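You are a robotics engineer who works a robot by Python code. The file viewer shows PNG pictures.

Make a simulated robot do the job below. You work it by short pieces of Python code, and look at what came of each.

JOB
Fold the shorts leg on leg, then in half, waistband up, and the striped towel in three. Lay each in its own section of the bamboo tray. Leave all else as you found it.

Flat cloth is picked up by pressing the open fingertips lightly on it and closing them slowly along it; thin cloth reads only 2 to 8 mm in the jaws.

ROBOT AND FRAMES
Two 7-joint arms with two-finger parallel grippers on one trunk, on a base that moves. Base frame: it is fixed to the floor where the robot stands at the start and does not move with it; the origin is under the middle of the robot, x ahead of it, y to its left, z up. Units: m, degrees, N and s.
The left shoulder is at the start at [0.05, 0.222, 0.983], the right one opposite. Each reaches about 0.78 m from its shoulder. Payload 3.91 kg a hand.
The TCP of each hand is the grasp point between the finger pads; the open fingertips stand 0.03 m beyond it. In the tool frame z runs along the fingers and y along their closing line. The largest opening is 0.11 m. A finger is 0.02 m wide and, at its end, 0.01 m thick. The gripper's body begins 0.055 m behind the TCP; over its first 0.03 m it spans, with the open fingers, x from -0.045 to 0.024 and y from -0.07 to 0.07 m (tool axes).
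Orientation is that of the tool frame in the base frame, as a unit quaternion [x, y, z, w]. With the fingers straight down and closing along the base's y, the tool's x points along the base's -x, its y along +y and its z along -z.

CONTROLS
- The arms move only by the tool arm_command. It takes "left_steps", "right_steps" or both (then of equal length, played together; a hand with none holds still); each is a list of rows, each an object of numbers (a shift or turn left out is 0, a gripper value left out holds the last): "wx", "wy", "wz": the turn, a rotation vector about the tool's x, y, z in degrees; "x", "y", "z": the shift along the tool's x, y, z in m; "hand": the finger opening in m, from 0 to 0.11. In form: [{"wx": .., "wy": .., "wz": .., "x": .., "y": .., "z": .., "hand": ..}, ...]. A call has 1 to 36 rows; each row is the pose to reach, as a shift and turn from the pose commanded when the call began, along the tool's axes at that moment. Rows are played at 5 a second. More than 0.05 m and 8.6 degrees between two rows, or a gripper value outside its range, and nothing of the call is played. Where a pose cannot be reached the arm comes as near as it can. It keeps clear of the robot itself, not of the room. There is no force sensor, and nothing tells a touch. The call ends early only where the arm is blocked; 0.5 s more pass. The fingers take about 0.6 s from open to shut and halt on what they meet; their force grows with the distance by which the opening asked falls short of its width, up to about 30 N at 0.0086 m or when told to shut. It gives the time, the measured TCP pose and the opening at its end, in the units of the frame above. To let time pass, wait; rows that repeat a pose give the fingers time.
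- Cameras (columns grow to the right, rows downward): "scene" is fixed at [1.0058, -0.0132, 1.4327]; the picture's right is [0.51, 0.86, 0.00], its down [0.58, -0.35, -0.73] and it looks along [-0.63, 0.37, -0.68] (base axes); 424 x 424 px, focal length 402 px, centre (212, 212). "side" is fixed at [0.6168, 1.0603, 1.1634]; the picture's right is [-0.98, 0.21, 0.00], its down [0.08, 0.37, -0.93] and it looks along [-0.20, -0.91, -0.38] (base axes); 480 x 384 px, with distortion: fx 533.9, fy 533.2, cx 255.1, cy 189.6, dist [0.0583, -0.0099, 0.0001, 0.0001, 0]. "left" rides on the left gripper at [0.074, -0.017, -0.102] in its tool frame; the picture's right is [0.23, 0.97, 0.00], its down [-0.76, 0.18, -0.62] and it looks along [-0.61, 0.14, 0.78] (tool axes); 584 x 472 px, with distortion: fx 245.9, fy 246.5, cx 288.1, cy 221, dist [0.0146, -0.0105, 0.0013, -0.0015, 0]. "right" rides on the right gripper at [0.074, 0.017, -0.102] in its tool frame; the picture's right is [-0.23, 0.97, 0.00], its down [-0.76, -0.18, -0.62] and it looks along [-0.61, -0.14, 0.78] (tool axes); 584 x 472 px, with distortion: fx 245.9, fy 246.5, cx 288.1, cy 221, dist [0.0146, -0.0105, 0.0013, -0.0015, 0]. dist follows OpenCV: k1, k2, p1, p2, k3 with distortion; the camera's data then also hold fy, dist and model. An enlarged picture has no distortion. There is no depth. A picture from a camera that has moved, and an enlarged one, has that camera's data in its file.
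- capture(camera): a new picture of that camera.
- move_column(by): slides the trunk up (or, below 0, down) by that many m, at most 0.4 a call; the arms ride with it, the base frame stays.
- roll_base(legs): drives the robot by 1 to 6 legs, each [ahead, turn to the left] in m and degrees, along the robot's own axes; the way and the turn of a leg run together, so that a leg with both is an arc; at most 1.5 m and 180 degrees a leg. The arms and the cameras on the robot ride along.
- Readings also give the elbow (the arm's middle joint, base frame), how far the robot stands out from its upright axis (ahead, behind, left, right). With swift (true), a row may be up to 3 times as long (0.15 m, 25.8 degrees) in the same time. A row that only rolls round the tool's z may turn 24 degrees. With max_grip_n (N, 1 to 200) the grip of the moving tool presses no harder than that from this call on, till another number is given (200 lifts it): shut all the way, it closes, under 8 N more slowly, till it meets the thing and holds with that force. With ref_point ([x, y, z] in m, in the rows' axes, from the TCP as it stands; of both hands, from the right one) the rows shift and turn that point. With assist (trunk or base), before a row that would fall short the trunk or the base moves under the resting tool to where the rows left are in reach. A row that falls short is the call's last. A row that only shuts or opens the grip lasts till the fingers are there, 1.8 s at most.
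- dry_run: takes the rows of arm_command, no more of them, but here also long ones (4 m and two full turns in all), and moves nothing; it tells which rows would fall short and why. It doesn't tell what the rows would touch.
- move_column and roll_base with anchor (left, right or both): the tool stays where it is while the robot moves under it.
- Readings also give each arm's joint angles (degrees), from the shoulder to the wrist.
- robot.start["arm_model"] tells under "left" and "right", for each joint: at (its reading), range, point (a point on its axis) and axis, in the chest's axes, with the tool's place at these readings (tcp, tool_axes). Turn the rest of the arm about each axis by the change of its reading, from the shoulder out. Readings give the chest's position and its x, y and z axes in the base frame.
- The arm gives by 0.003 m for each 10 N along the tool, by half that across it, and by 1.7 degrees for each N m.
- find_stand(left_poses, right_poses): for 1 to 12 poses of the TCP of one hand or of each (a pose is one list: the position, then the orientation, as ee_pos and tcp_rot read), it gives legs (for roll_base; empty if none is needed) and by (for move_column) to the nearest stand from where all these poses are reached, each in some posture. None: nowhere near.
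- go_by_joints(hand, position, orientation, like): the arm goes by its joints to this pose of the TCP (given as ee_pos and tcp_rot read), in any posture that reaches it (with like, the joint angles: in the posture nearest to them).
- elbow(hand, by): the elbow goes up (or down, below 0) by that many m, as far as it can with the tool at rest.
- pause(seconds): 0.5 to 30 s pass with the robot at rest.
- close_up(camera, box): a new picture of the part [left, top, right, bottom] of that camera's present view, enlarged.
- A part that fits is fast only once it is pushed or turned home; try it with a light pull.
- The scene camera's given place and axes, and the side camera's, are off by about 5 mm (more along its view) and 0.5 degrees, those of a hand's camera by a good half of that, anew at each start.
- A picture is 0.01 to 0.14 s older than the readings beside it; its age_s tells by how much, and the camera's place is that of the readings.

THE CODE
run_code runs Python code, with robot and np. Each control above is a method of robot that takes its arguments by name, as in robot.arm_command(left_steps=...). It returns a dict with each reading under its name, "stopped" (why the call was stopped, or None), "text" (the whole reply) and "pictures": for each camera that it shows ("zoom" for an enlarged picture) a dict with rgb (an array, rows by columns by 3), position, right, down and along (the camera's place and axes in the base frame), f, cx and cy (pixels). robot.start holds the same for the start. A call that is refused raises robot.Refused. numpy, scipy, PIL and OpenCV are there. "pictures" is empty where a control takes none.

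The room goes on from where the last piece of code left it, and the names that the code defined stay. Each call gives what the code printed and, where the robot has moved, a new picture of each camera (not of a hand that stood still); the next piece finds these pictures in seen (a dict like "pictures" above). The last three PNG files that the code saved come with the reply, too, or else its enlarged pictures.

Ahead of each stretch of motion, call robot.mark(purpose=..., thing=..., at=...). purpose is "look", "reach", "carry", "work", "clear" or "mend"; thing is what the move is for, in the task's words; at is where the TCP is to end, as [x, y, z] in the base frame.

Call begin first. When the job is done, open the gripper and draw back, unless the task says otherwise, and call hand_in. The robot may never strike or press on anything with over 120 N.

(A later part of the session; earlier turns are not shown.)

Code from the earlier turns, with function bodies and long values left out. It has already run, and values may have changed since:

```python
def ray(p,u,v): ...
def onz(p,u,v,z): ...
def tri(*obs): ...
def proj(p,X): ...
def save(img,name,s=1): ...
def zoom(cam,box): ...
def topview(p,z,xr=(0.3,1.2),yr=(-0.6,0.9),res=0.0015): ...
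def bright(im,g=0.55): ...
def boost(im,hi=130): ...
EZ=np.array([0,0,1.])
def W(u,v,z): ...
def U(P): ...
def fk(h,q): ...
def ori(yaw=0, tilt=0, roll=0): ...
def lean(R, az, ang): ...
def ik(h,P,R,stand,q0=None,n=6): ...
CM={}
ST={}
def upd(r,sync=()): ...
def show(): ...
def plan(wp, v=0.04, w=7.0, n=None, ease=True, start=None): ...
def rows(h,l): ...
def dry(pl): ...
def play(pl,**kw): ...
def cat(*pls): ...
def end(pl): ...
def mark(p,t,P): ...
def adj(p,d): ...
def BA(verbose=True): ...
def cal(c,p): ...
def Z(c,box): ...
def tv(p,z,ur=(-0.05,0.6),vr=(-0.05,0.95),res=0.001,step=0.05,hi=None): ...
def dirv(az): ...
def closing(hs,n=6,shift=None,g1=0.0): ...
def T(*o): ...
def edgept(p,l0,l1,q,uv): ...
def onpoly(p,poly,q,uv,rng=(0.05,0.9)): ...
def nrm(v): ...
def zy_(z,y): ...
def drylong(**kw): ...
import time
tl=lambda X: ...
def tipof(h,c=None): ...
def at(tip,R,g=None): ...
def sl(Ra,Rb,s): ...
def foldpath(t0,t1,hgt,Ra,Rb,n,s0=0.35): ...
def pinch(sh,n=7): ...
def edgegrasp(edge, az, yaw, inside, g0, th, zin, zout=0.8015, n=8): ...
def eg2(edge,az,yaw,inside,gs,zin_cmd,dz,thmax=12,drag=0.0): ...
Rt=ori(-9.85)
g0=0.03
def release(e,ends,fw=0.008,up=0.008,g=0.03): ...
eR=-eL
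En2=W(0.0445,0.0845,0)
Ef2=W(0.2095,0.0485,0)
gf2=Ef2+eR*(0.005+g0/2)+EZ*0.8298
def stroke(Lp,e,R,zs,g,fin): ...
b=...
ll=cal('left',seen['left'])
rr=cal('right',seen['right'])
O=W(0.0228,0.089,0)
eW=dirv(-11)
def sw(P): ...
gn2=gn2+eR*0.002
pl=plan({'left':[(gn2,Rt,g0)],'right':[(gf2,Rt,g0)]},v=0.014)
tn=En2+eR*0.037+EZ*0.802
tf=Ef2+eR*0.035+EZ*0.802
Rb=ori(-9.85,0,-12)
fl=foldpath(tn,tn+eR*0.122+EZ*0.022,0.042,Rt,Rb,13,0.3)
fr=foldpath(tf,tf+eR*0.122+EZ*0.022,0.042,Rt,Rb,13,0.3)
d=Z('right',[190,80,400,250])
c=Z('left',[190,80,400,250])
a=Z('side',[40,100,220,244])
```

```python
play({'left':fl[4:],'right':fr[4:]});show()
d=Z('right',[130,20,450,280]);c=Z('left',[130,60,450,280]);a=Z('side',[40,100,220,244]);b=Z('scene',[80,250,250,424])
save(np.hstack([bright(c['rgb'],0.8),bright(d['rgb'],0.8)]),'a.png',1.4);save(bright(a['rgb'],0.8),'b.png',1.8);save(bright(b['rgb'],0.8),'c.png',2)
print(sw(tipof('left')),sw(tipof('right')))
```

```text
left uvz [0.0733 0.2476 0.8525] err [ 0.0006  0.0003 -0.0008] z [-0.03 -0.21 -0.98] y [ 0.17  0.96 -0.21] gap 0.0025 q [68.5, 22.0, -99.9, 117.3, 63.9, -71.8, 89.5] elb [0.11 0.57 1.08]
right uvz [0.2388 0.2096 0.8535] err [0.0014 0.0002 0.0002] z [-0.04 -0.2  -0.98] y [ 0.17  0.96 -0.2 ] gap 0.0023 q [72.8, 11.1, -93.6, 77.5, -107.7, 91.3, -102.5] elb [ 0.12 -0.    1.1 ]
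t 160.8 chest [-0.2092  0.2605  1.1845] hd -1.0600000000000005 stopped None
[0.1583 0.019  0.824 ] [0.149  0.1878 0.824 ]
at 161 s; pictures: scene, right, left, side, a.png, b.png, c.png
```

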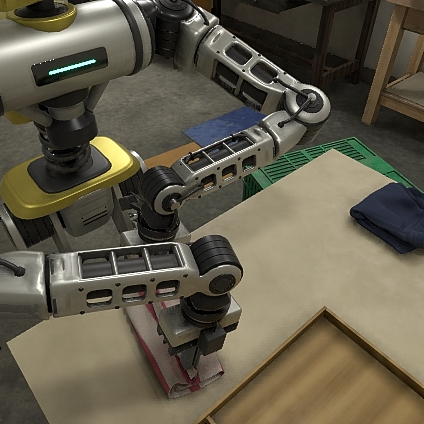

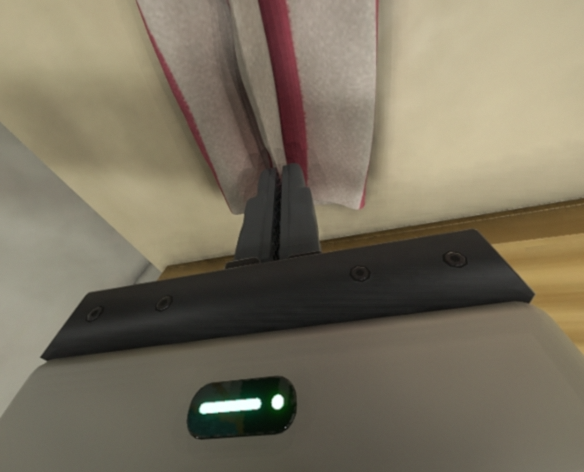

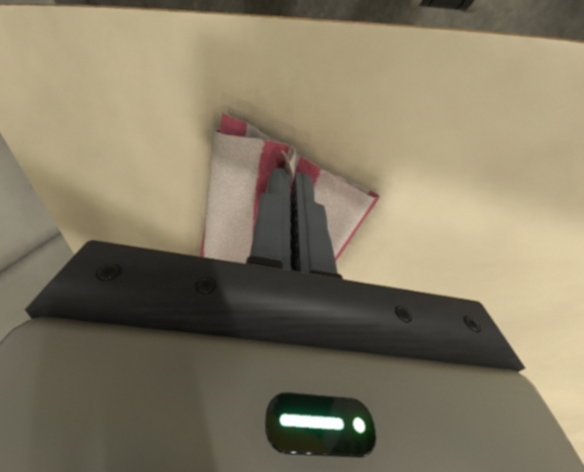

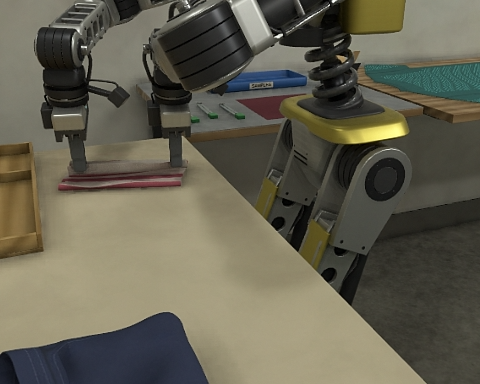

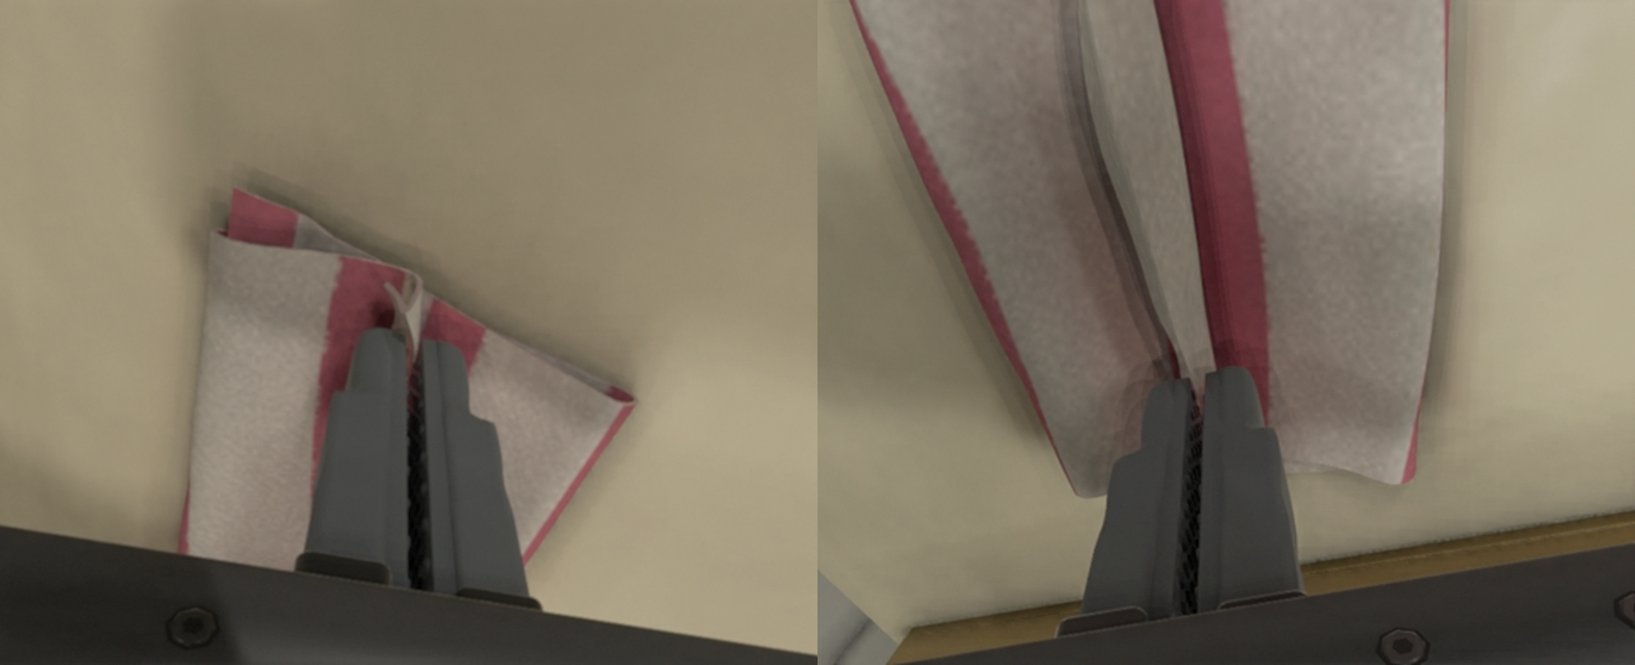

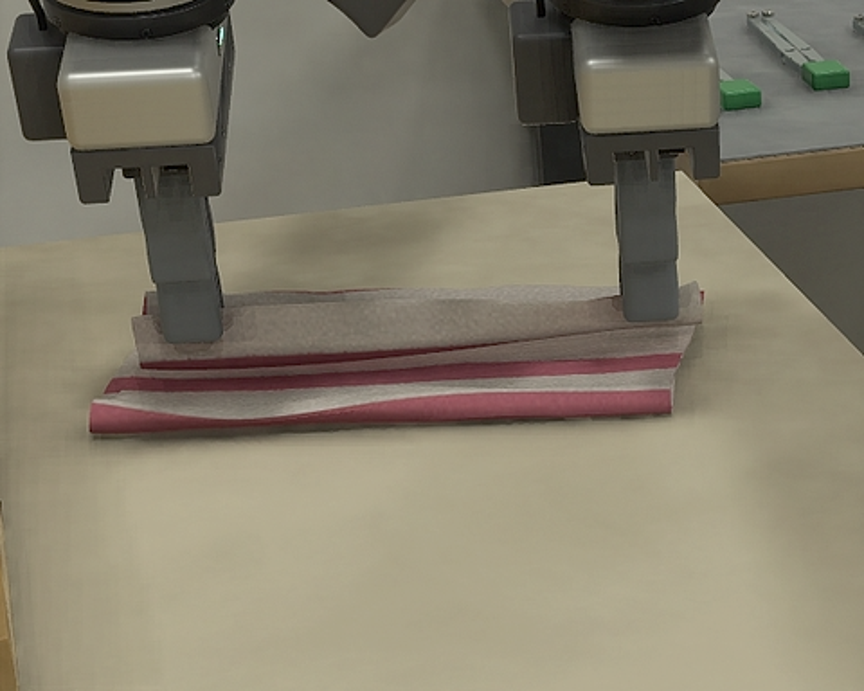

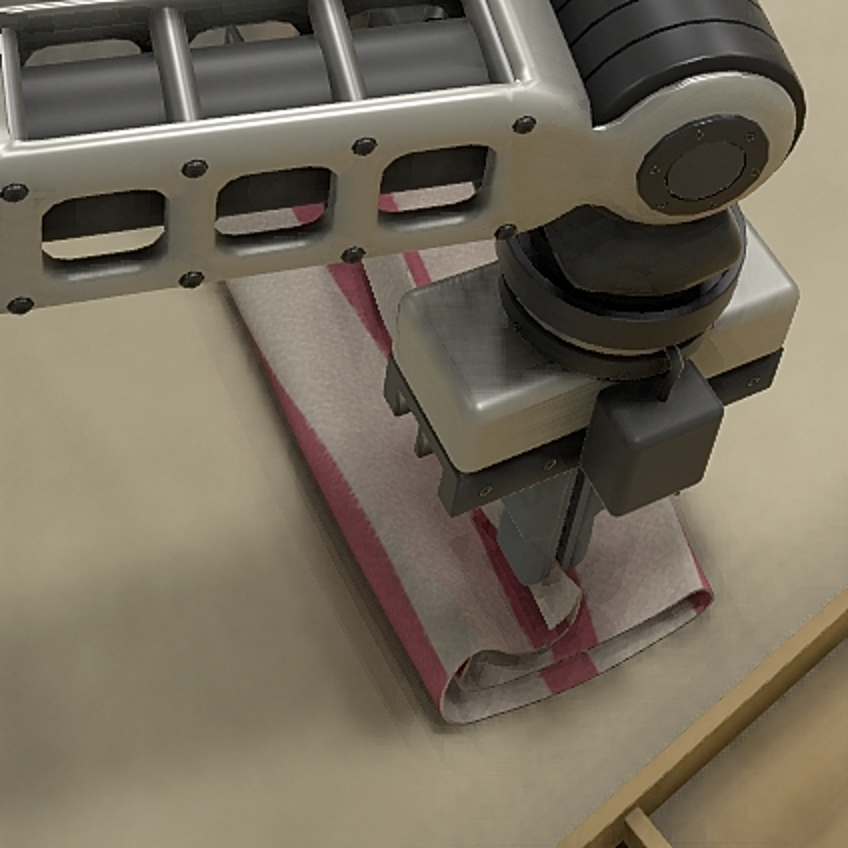

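```python
def trail(h,ds,z,g,roll):
    R=ori(-9.85,0,roll);t=T00[h]*np.array([1,1,0])+eR*ds+EZ*z
    return at(t+R[:,1]*g/2,R,g)
T00={h:tipof(h) for h in('left','right')}
p0={h:[list(trail(h,0.003,0.823,0.0,-10)),list(trail(h,0.006,0.822,0.0,-6)),list(trail(h,-0.003,0.824,0.015,-1)),list(trail(h,-0.014,0.824,0.03,5)),list(trail(h,-0.022,0.822,0.04,11)),list(trail(h,-0.024,0.819,0.04,14))] for h in T00}
p1=plan({h:[trail(h,-0.016,0.811,0.04,14),trail(h,0.012,0.8105,0.04,14),trail(h,0.04,0.8105,0.04,14),trail(h,0.055,0.84,0.04,10)] for h in T00},v=0.014,ease=False,start=end(p0))
p2=plan({'left':[(W(0.10,0.42,0.95),ori(-25),0.05)],'right':[(W(0.14,0.10,0.98),ori(-25),0.05)]},v=0.04,start=end(p1))
pl=cat(p0,p1,p2);r=dry(pl)
if 'every row' in r['text']:
    play(cat(p0,p1));mark('clear','striped towel',p2['left'][-1][0]);play(p2);show()
    a=Z('side',[45,130,205,258]);b=Z('scene',[100,260,260,424]);d=Z('right',[300,0,584,230])
    save(bright(d['rgb'],0.8),'a.png',1.5);save(bright(a['rgb'],0.8),'b.png',1.8);save(bright(b['rgb'],0.8),'c.png',2)
```

```text
21 rows: every row is in reach
left uvz [0.0996 0.4188 0.9475] err [-0.0004 -0.0012 -0.0025] z [-0.  0. -1.] y [ 0.43  0.91 -0.  ] gap 0.0496 q [87.1, 52.0, -97.6, 133.8, 81.9, -84.3, 58.1] elb [0.05 0.7  1.17]
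right uvz [0.1431 0.0999 0.9789] err [ 0.0031 -0.0001 -0.0011] z [ 0.  0. -1.] y [0.42 0.91 0.  ] gap 0.0502 q [78.7, 47.4, -80.4, 123.7, -95.7, 95.2, -80.5] elb [ 0.05 -0.17  1.15]
t 166.3 chest [-0.2089  0.2601  1.1836] hd -1.0600000000000005 stopped None
at 166 s; pictures: scene, right, left, side, a.png, b.png, c.png
```

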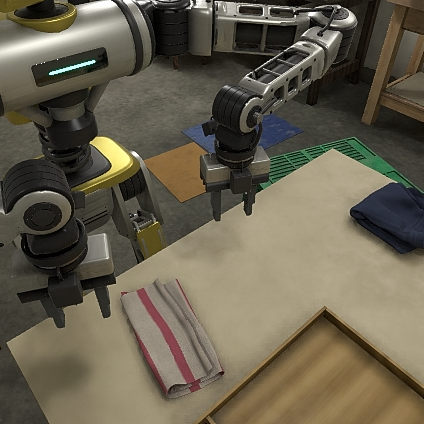

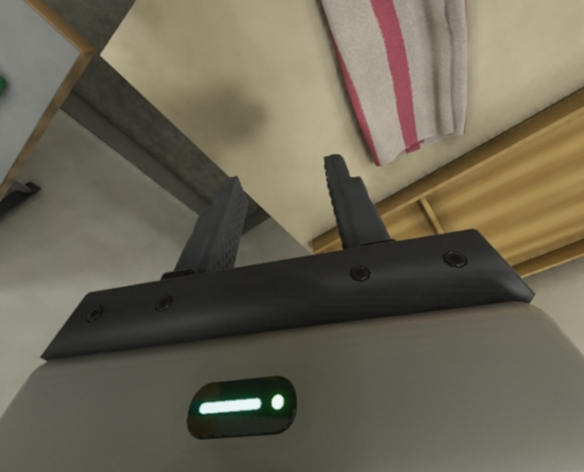

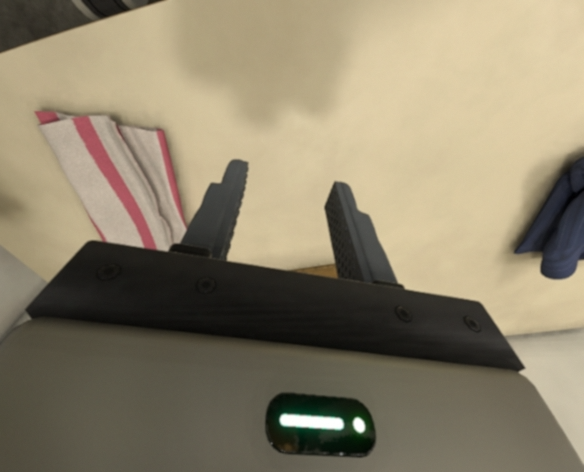

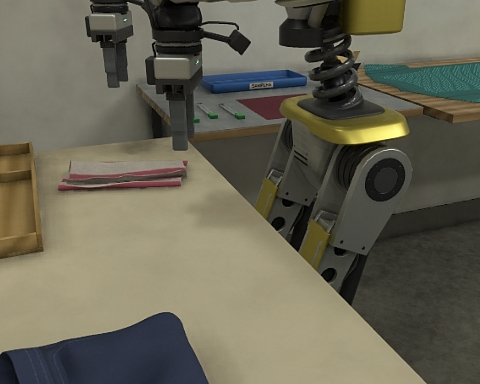

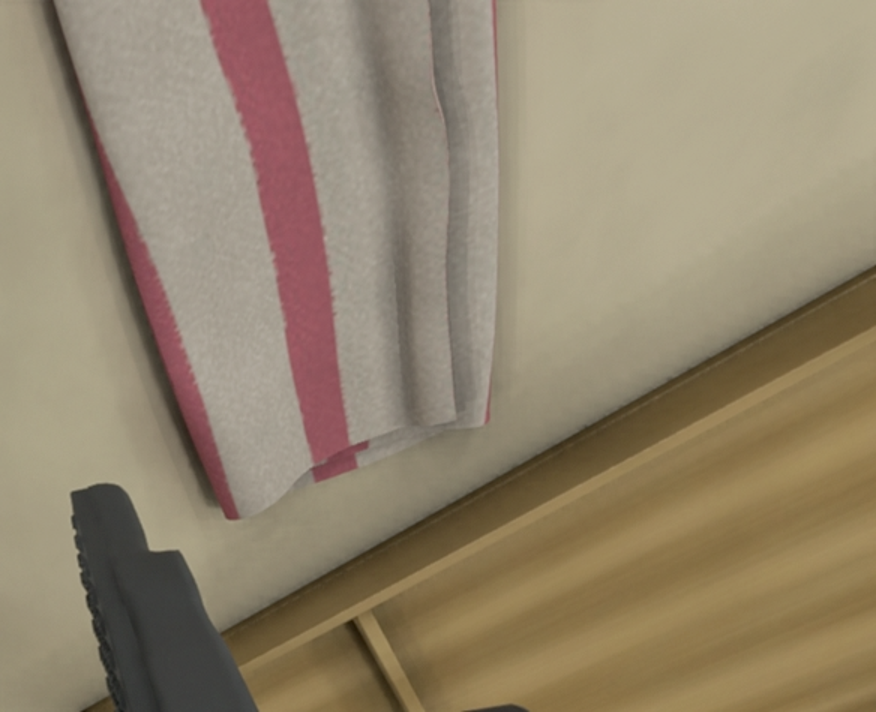

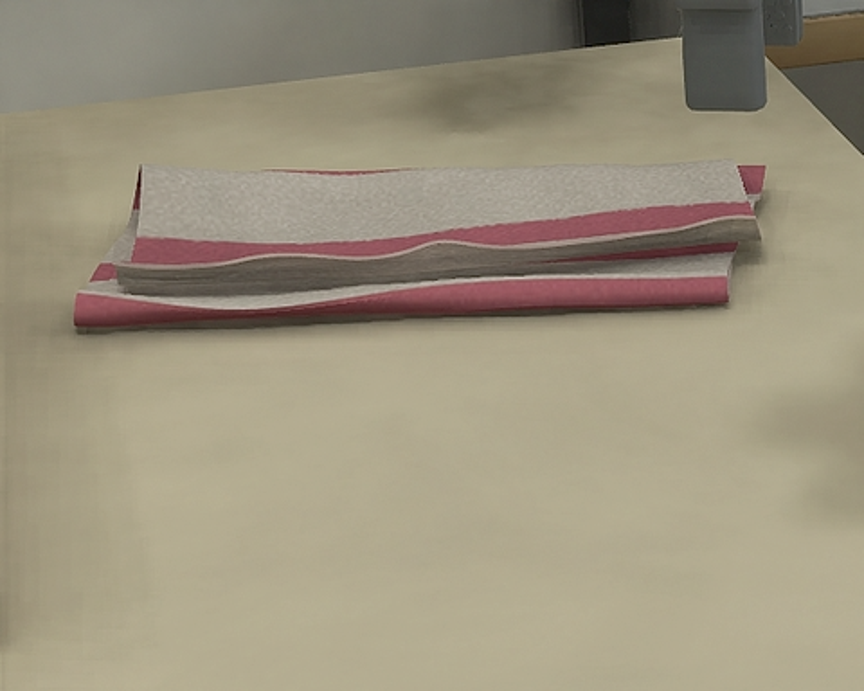

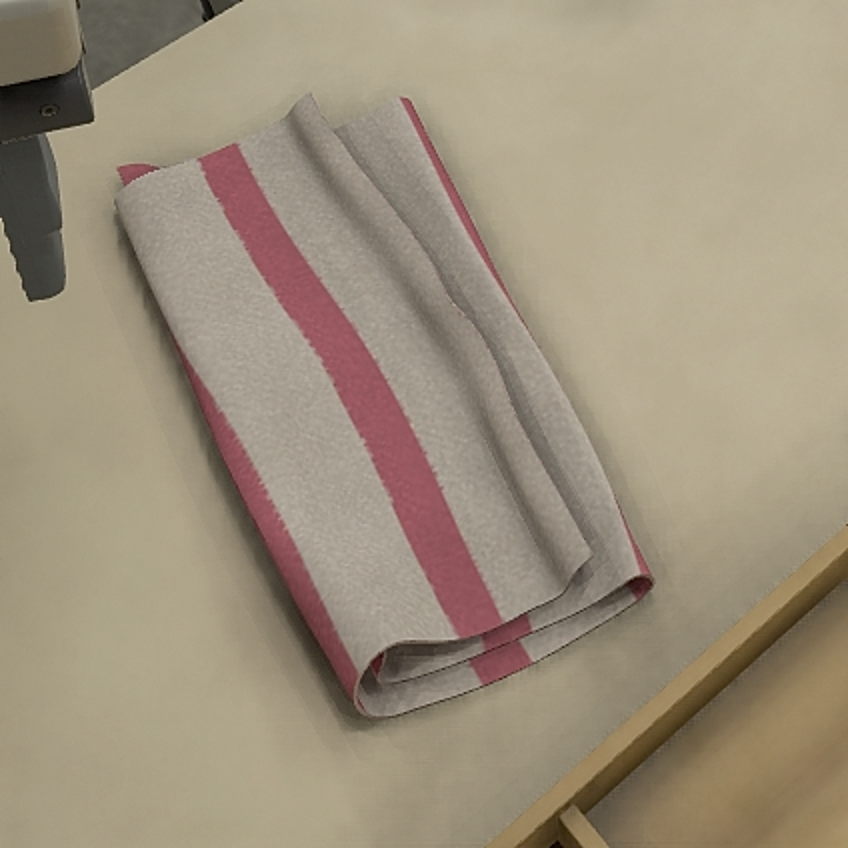

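```python
c=Z('left',[20,90,200,240]);save(bright(c['rgb'],0.8),'b.png',1.5)
print('flap near',sw(tri((b,311/2,93/2),(a,752/1.8,220/1.8))[0]),'flap far',sw(tri((b,590/2,546/2),(a,117/1.8,265/1.8),(d,456/1.5,418/1.5))[0]))
save(np.hstack([tv(p,0.808,(0.0,0.32),(0.12,0.34),0.0005,0.02) for p in(c,d,b)]),'a.png')
gs=[0.09,0.08,0.07,0.06,0.05,0.04,0.03,0.02,0.01,0.0]
def eg3(edge,az,yaw,inside,gs,zin_cmd,dz,thmax,gmin,drag=0.0):
    e=dirv(az);out=[];g0=gs[0]
    for g in gs:
        ge=max(g,gmin);th=min(thmax,np.degrees(np.arcsin(min(1,dz/ge))))
        R=lean(ori(yaw),az,th);yv=R[:,1]*np.sign(R[:,1]@e)
        inner=edge*np.array([1,1,0])+e*(inside-drag*(1-g/g0))+EZ*zin_cmd
        out.append(list(at(inner-yv*ge/2,R,g)))
    return out
eg=eg3(W(0.184,0.783,0),0,-90,0.066,gs,0.8105,0.009,26,0.014,0.004)
Rg=eg[0][1]
app=plan({'left':[(W(0.17,0.70,0.945),ori(-80),0.085),(eg[0][0]+EZ*0.07,Rg,0.09),tuple(eg[0])]},v=0.04)
dry(app)
Rc=lean(ori(-90),0,48)
car=plan({'left':[at(W(0.27,0.775,0.93),sl(eg[-1][1],Rc,0.6),0),at(W(0.36,0.60,0.985),Rc,0),at(W(0.50,0.36,0.98),Rc,0),at(W(0.52,0.335,0.925),Rc,0),at(W(0.41,0.31,0.83),Rc,0)]},v=0.045,start={'left':eg[-1]})
drylong(left=app['left'][::2]+eg[::3]+car['left'][::1][:24])
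```

```text
flap near [0.1814 0.0032 0.8182] flap far [0.1808 0.2081 0.8181]
15 rows: every row is in reach
every row is in reach
at 166 s; pictures: scene, side, b.png, a.png
```

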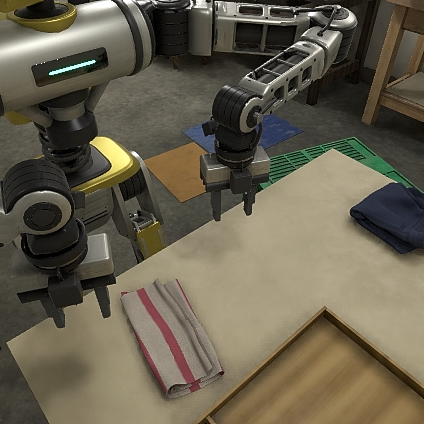

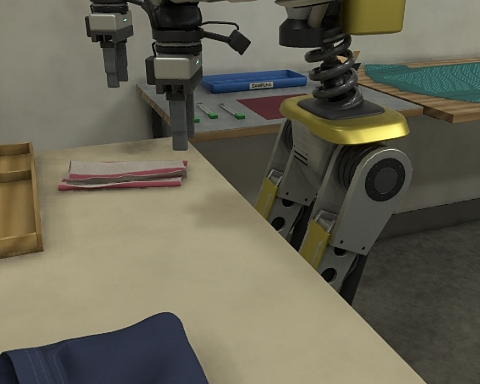

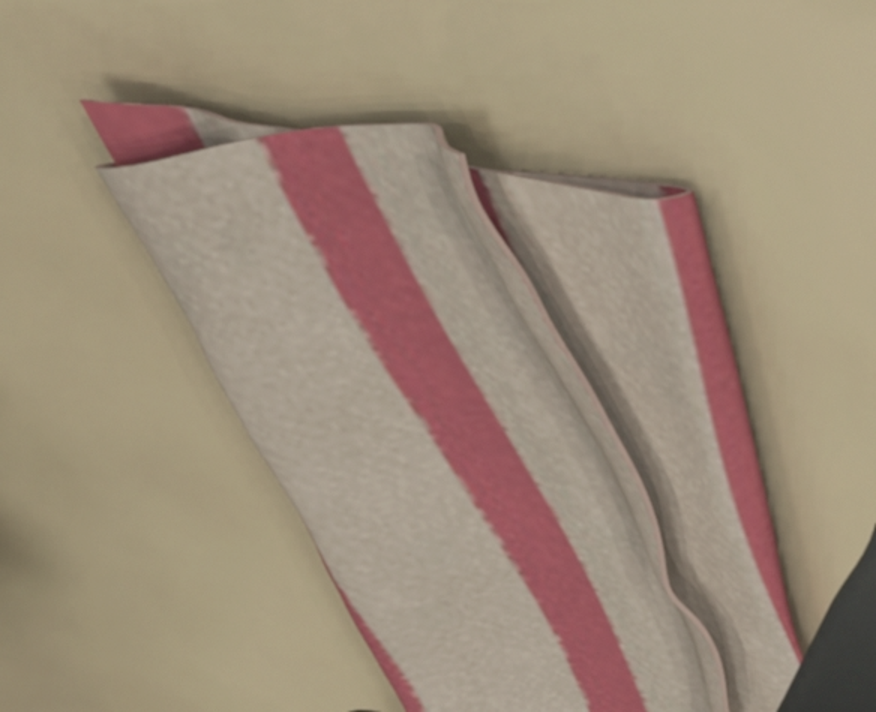

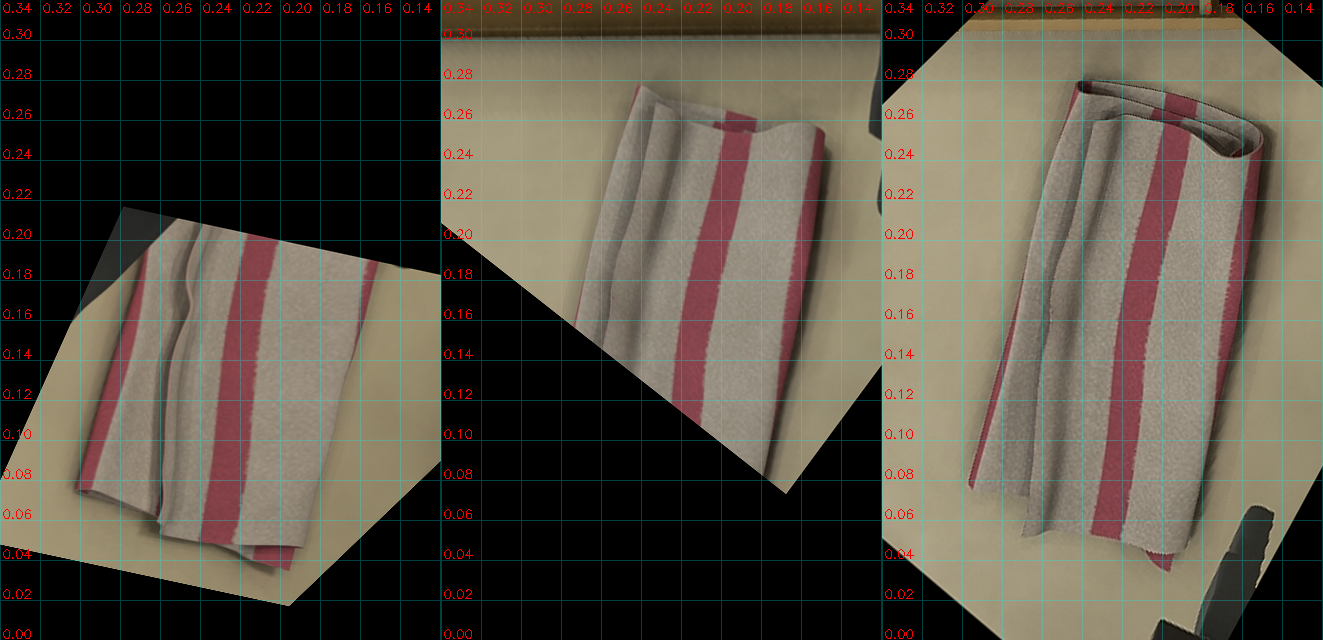

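```python
mark('reach','shorts',eg[0][0]);play(app);show()
c=Z('left',[110,20,480,290]);a=Z('side',[60,240,240,384])
save(boost(c['rgb'],130),'a.png',1.6);save(boost(a['rgb'],140),'b.png',1.7)
```

```text
left uvz [0.2014 0.7829 0.835 ] err [-0.0008 -0.0001 -0.0008] z [ 0.1   0.   -0.99] y [0.99 0.   0.1 ] gap 0.0896 q [76.2, 77.4, -105.1, 77.6, 93.3, -55.7, -89.2] elb [-0.07  0.77  1.16]
right uvz [0.1428 0.0999 0.979 ] err [ 0.0028 -0.0001 -0.001 ] z [ 0.  0. -1.] y [0.42 0.91 0.  ] gap 0.0502 q [78.5, 47.3, -80.6, 123.7, -96.0, 95.0, -80.5] elb [ 0.05 -0.17  1.15]
t 169.8 chest [-0.21    0.2594  1.1864] hd -1.0600000000000005 stopped None
at 170 s; pictures: scene, left, side, a.png, b.png
```

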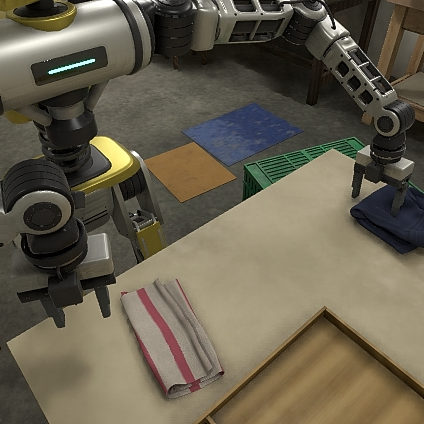

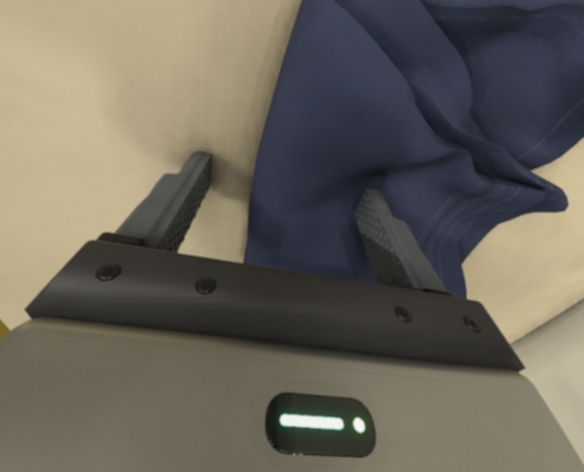

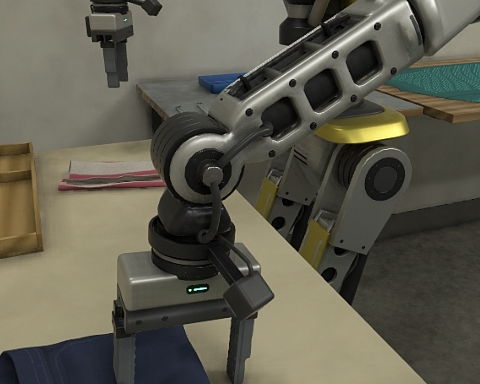

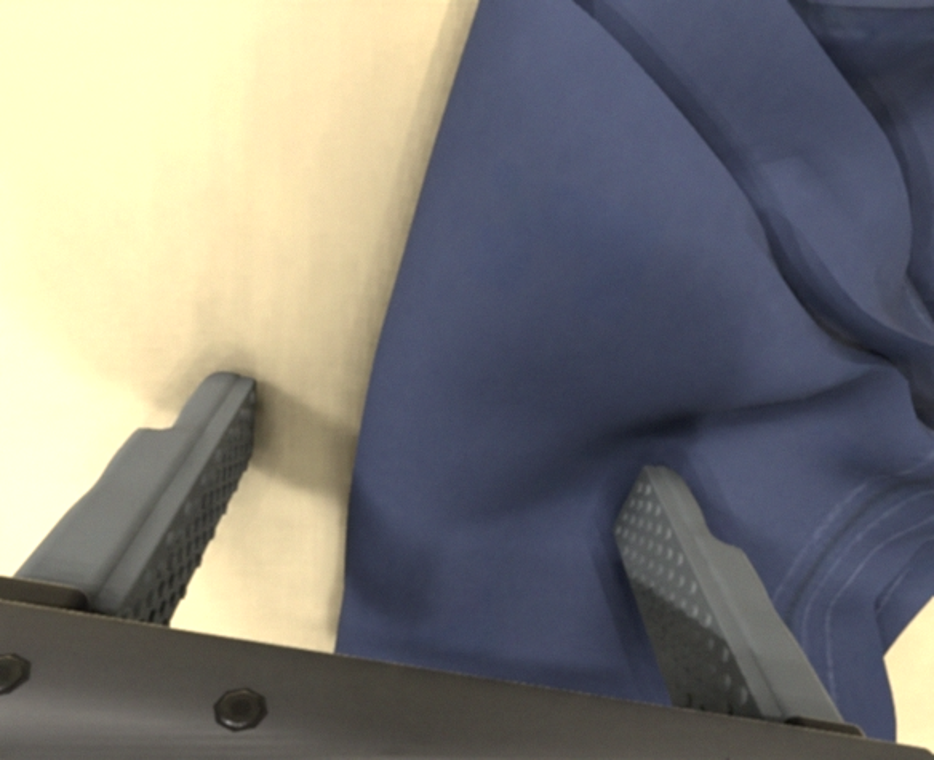

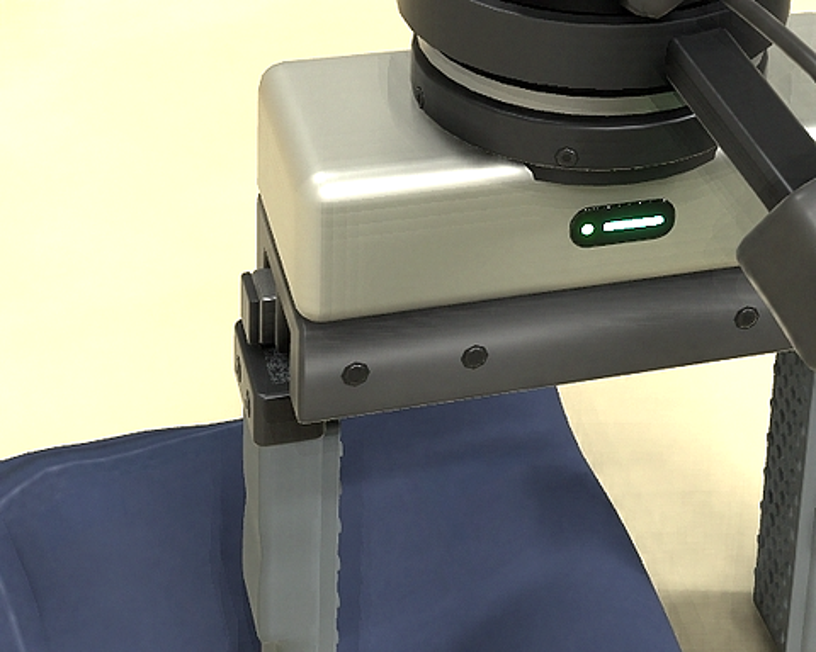

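```python
eg=eg3(W(0.184,0.783,0),0,-90,0.066,gs,0.806,0.0068,26,0.012,0.004)
mark('carry','shorts',W(0.39,0.31,0.85))
play({'left':eg+[eg[-1]]});show()
if ST['left_finger_gap']>0.006:
    up=plan({'left':[at(W(0.255,0.78,0.86),sl(CM['left'][1],Rc,0.3),0),at(W(0.28,0.74,0.955),sl(CM['left'][1],Rc,0.8),0)]},v=0.028)
    play(up);show()
c=Z('left',[110,20,480,290]);a=Z('side',[0,150,260,384]);b=Z('scene',[304,130,424,290])
save(boost(c['rgb'],130),'a.png',1.6);save(boost(a['rgb'],130),'b.png',2);save(boost(b['rgb'],110),'c.png',2)
```

```text
left uvz [0.2235 0.7816 0.8344] err [-0.0039 -0.0014  0.0041] z [ 0.44  0.   -0.9 ] y [0.9  0.   0.44] gap 0.0131 q [70.1, 83.0, -103.6, 84.3, 89.1, -30.8, -86.2] elb [-0.1   0.77  1.16]
right uvz [0.1411 0.0988 0.9798] err [ 0.0011 -0.0012 -0.0002] z [ 0.  0. -1.] y [0.42 0.91 0.  ] gap 0.0502 q [78.5, 47.3, -80.6, 123.6, -96.0, 95.0, -80.5] elb [ 0.05 -0.17  1.15]
t 172.4 chest [-0.211   0.2592  1.184 ] hd -1.0600000000000005 stopped None
left uvz [0.2575 0.7404 0.9769] err [-0.0018  0.0004  0.0002] z [ 0.69 -0.   -0.72] y [0.72 0.   0.69] gap 0.0124 q [77.0, 94.1, -91.3, 105.0, 72.0, -33.6, -68.5] elb [-0.15  0.78  1.18]
right uvz [0.142  0.0993 0.9785] err [ 0.002  -0.0007 -0.0015] z [ 0.  0. -1.] y [0.42 0.91 0.  ] gap 0.0502 q [78.6, 47.3, -80.6, 123.6, -95.9, 95.1, -80.5] elb [ 0.05 -0.17  1.15]
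t 174.1 chest [-0.2088  0.2599  1.1855] hd -1.0600000000000005 stopped None
at 176 s; pictures: scene, left, side, a.png, b.png, c.png
```

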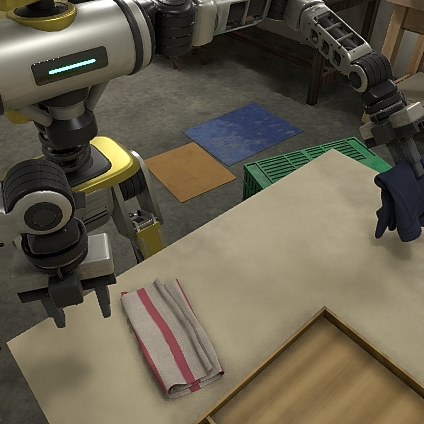

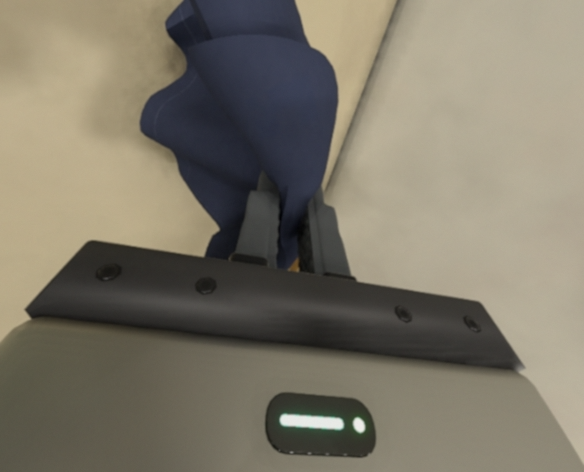

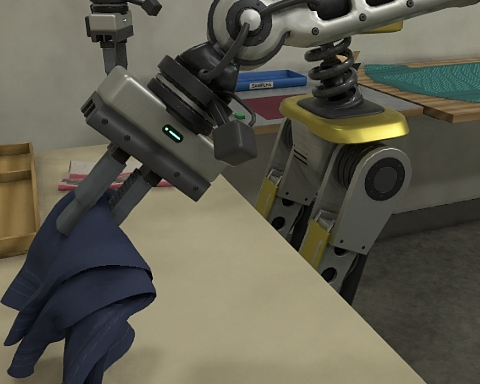

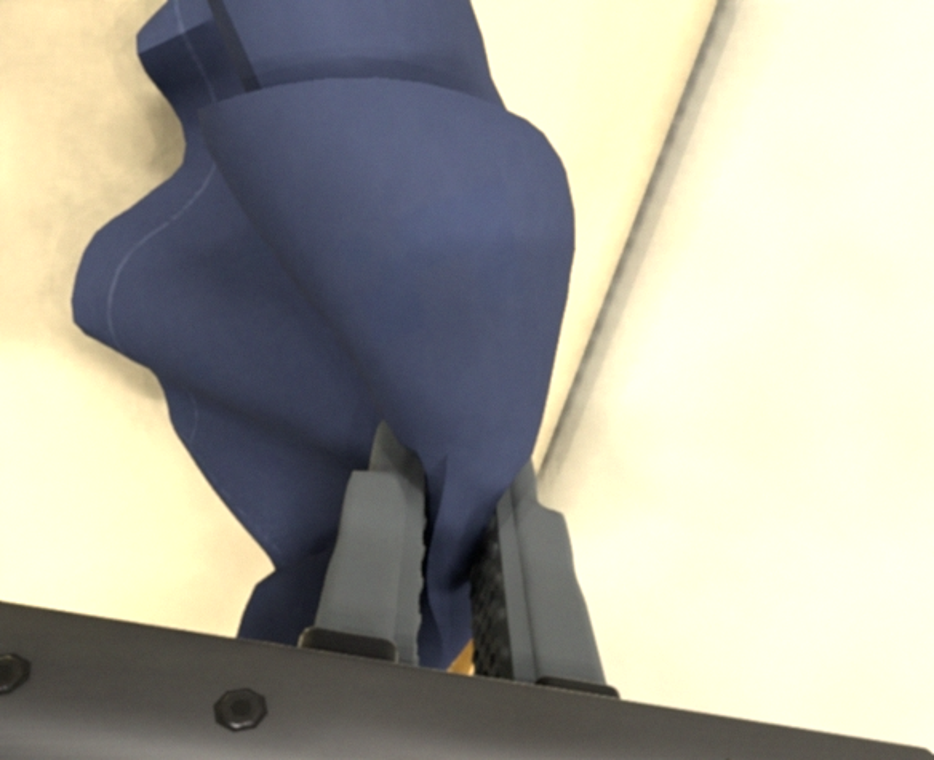

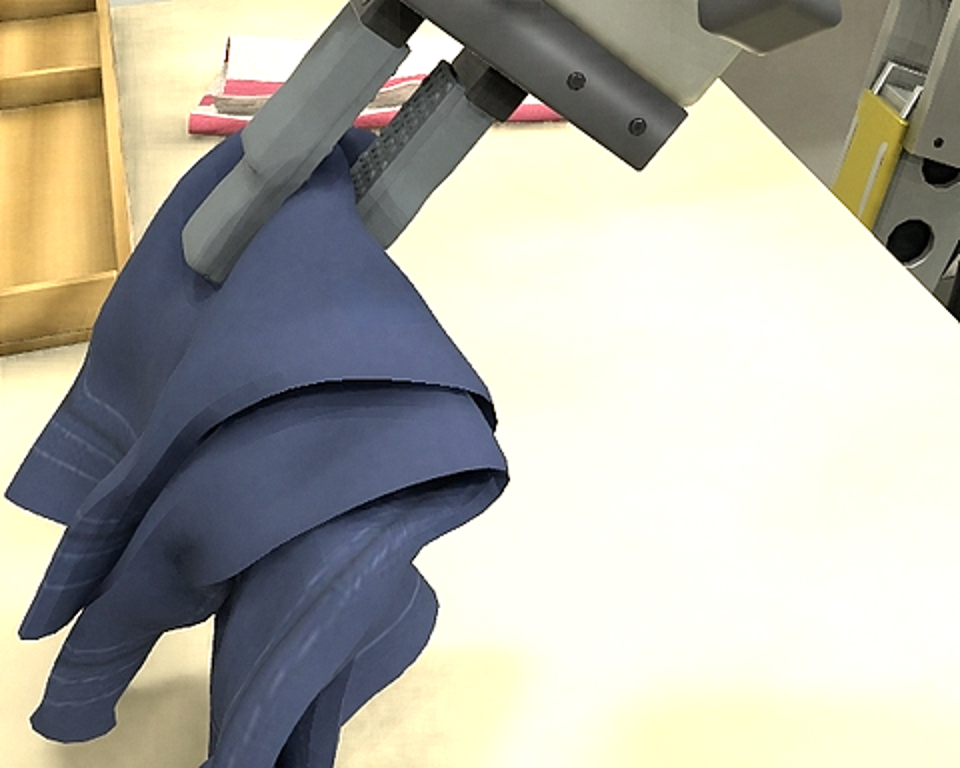

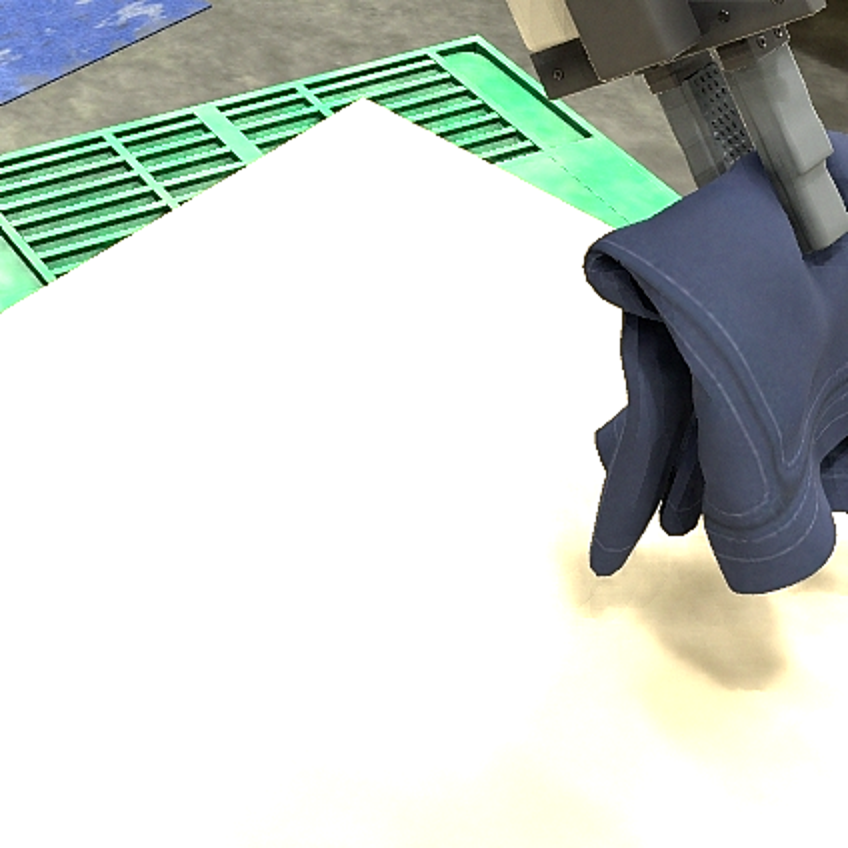

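```python
Rc2=lean(ori(-90),0,62)
pl=plan({'left':[at(W(0.30,0.55,0.985),Rc2,0)]},v=0.035)
r=dry(pl)
if 'every row' in r['text']:
    play(pl);show();time.sleep(1.0)
    c=Z('left',[110,0,440,290]);a=Z('side',[0,70,220,300]);b=Z('scene',[284,130,424,310])
    save(boost(c['rgb'],130),'a.png',1.6);save(boost(a['rgb'],130),'b.png',2.4);save(boost(b['rgb'],110),'c.png',2.2)
```

```text
7 rows: every row is in reach
left uvz [0.2754 0.5472 0.9979] err [ 0.0018 -0.0028 -0.0012] z [ 0.88  0.   -0.47] y [ 0.47 -0.    0.88] gap 0.0113 q [69.6, 77.0, -90.5, 129.1, 8.7, -53.3, -4.8] elb [-0.07  0.77  1.16]
right uvz [0.142  0.0994 0.9785] err [ 0.002  -0.0006 -0.0015] z [ 0.  0. -1.] y [0.42 0.91 0.  ] gap 0.0502 q [78.5, 47.3, -80.6, 123.7, -95.9, 95.0, -80.5] elb [ 0.05 -0.17  1.15]
t 178.6 chest [-0.2088  0.2599  1.1856] hd -1.0600000000000005 stopped None
at 179 s; pictures: scene, left, side, a.png, b.png, c.png
```

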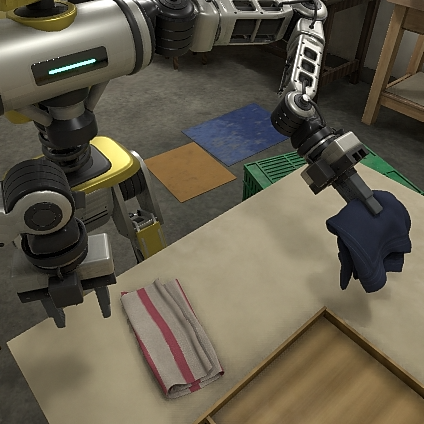

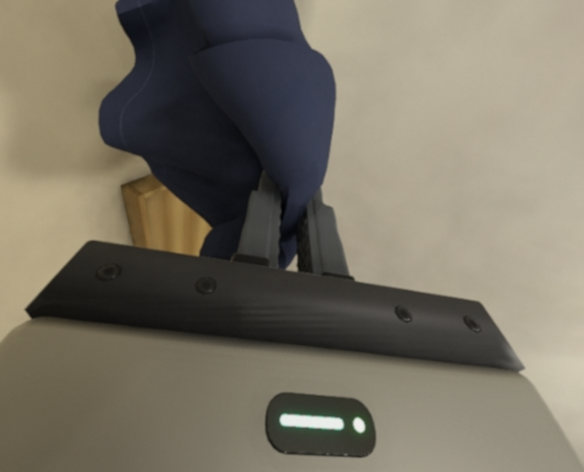

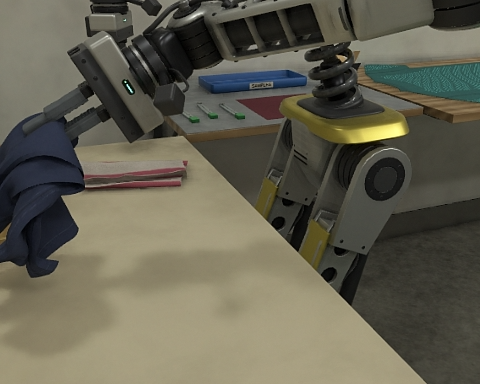

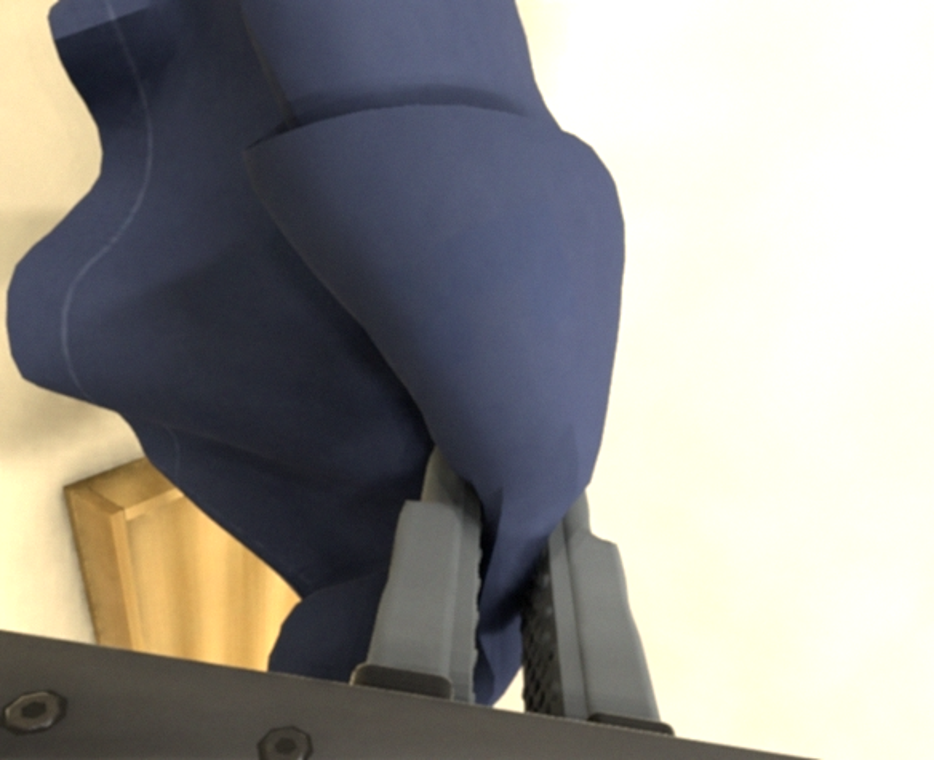

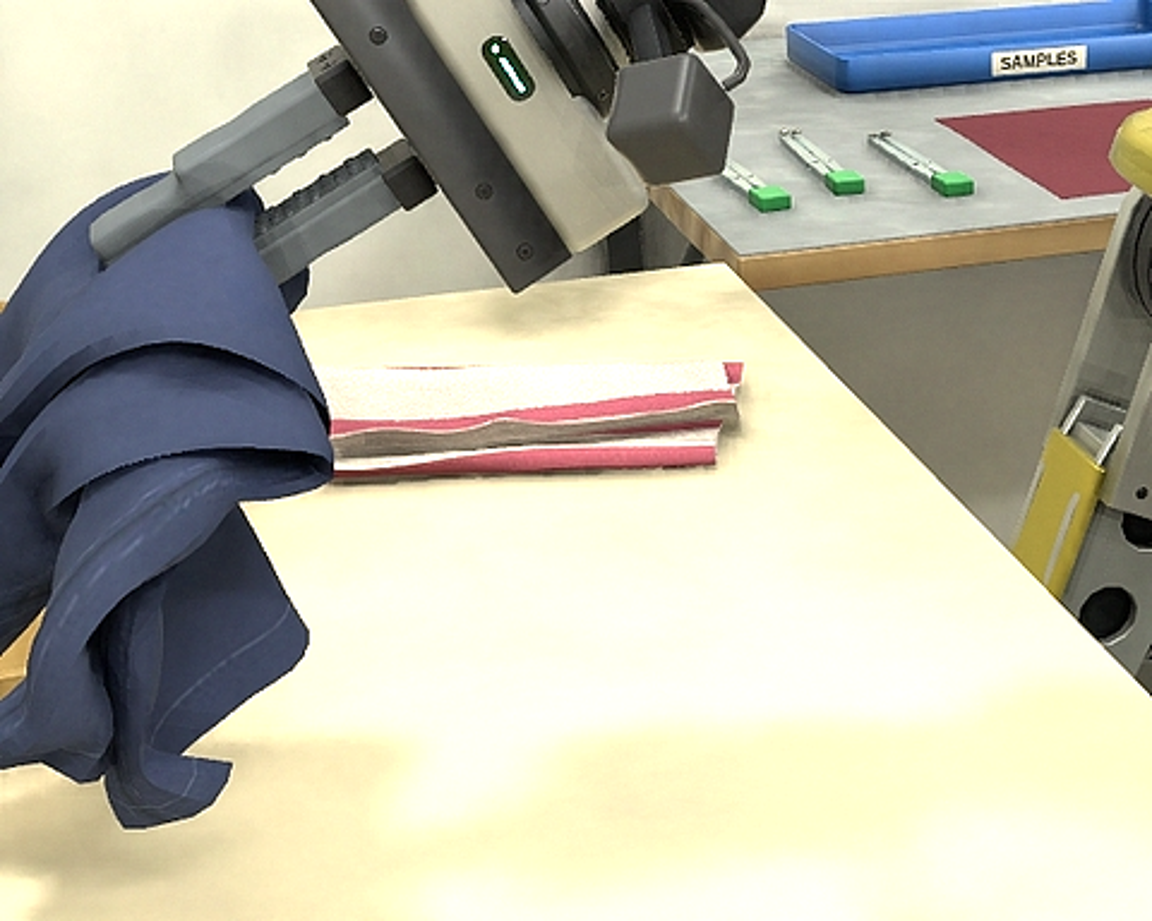

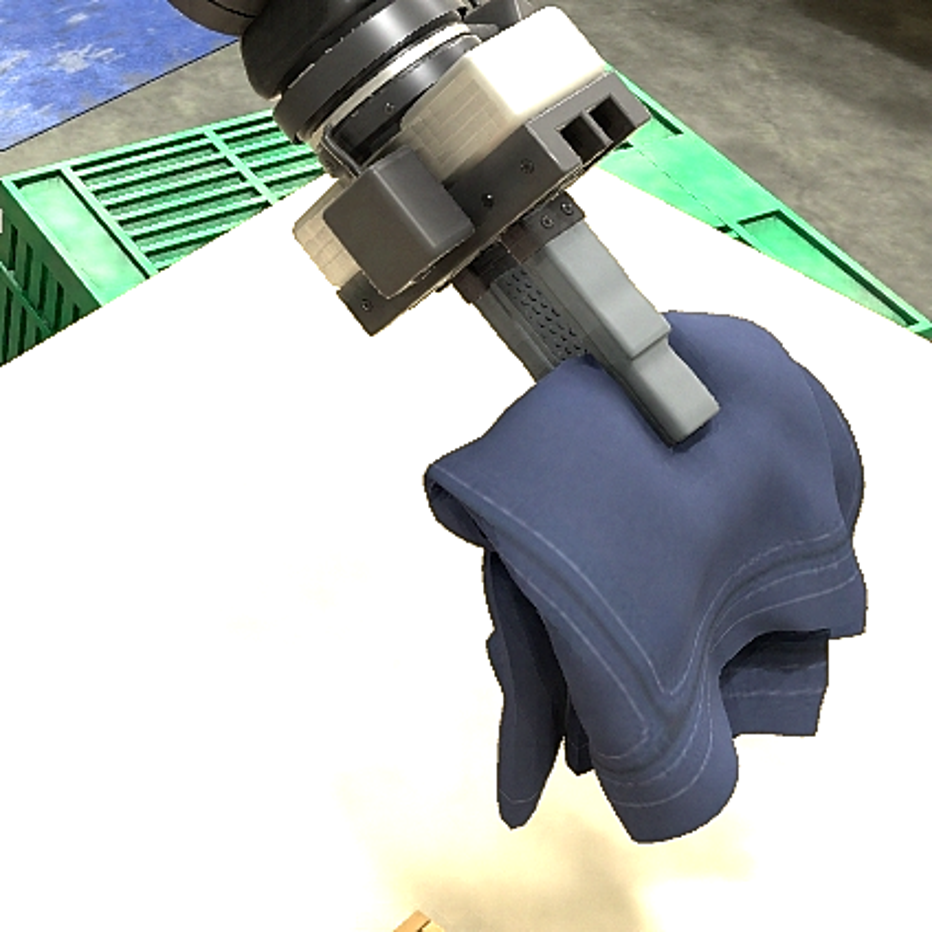

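```python
d=Z('right',[380,0,584,300]);save(boost(d['rgb'],130),'a.png',1.3)
print('tips',U(tipof('left')))
print('hook tip');T((a,231/2.4,762/2.4),(c,55/1.6,38/1.6))
print('pleat');T((a,308/2.4,640/2.4),(c,8/1.6,300/1.6),(b,487/2.2,642/2.2))
print('inner hem',[U(ray(b,515/2.2,827/2.2)[0]+t*ray(b,515/2.2,827/2.2)[1]) for t in(0.62,0.66,0.7)])
o,dd=ray(a,130/2.4,828/2.4);print('lowest',[U(o+t*dd) for t in(0.6,0.63,0.66)])
print('fold left end');T((a,330/2.4,430/2.4),(c,245/1.6,150/1.6))
```

```text
tips [0.3   0.55  0.985]
hook tip
[0.2918 0.607  0.8636] [0.0001, 0.0001]
pleat
[0.2667 0.549  0.8642] [0.0043, 0.008, 0.0068]
inner hem [array([0.3508, 0.4042, 0.9626]), array([0.3416, 0.4281, 0.9318]), array([0.3324, 0.452 , 0.9011])]
lowest [array([0.3176, 0.6403, 0.8677]), array([0.3193, 0.6142, 0.853 ]), array([0.3209, 0.5881, 0.8383])]
fold left end
[0.2541 0.6073 0.955 ] [0.0012, 0.0012]
at 179 s; pictures: a.png
```

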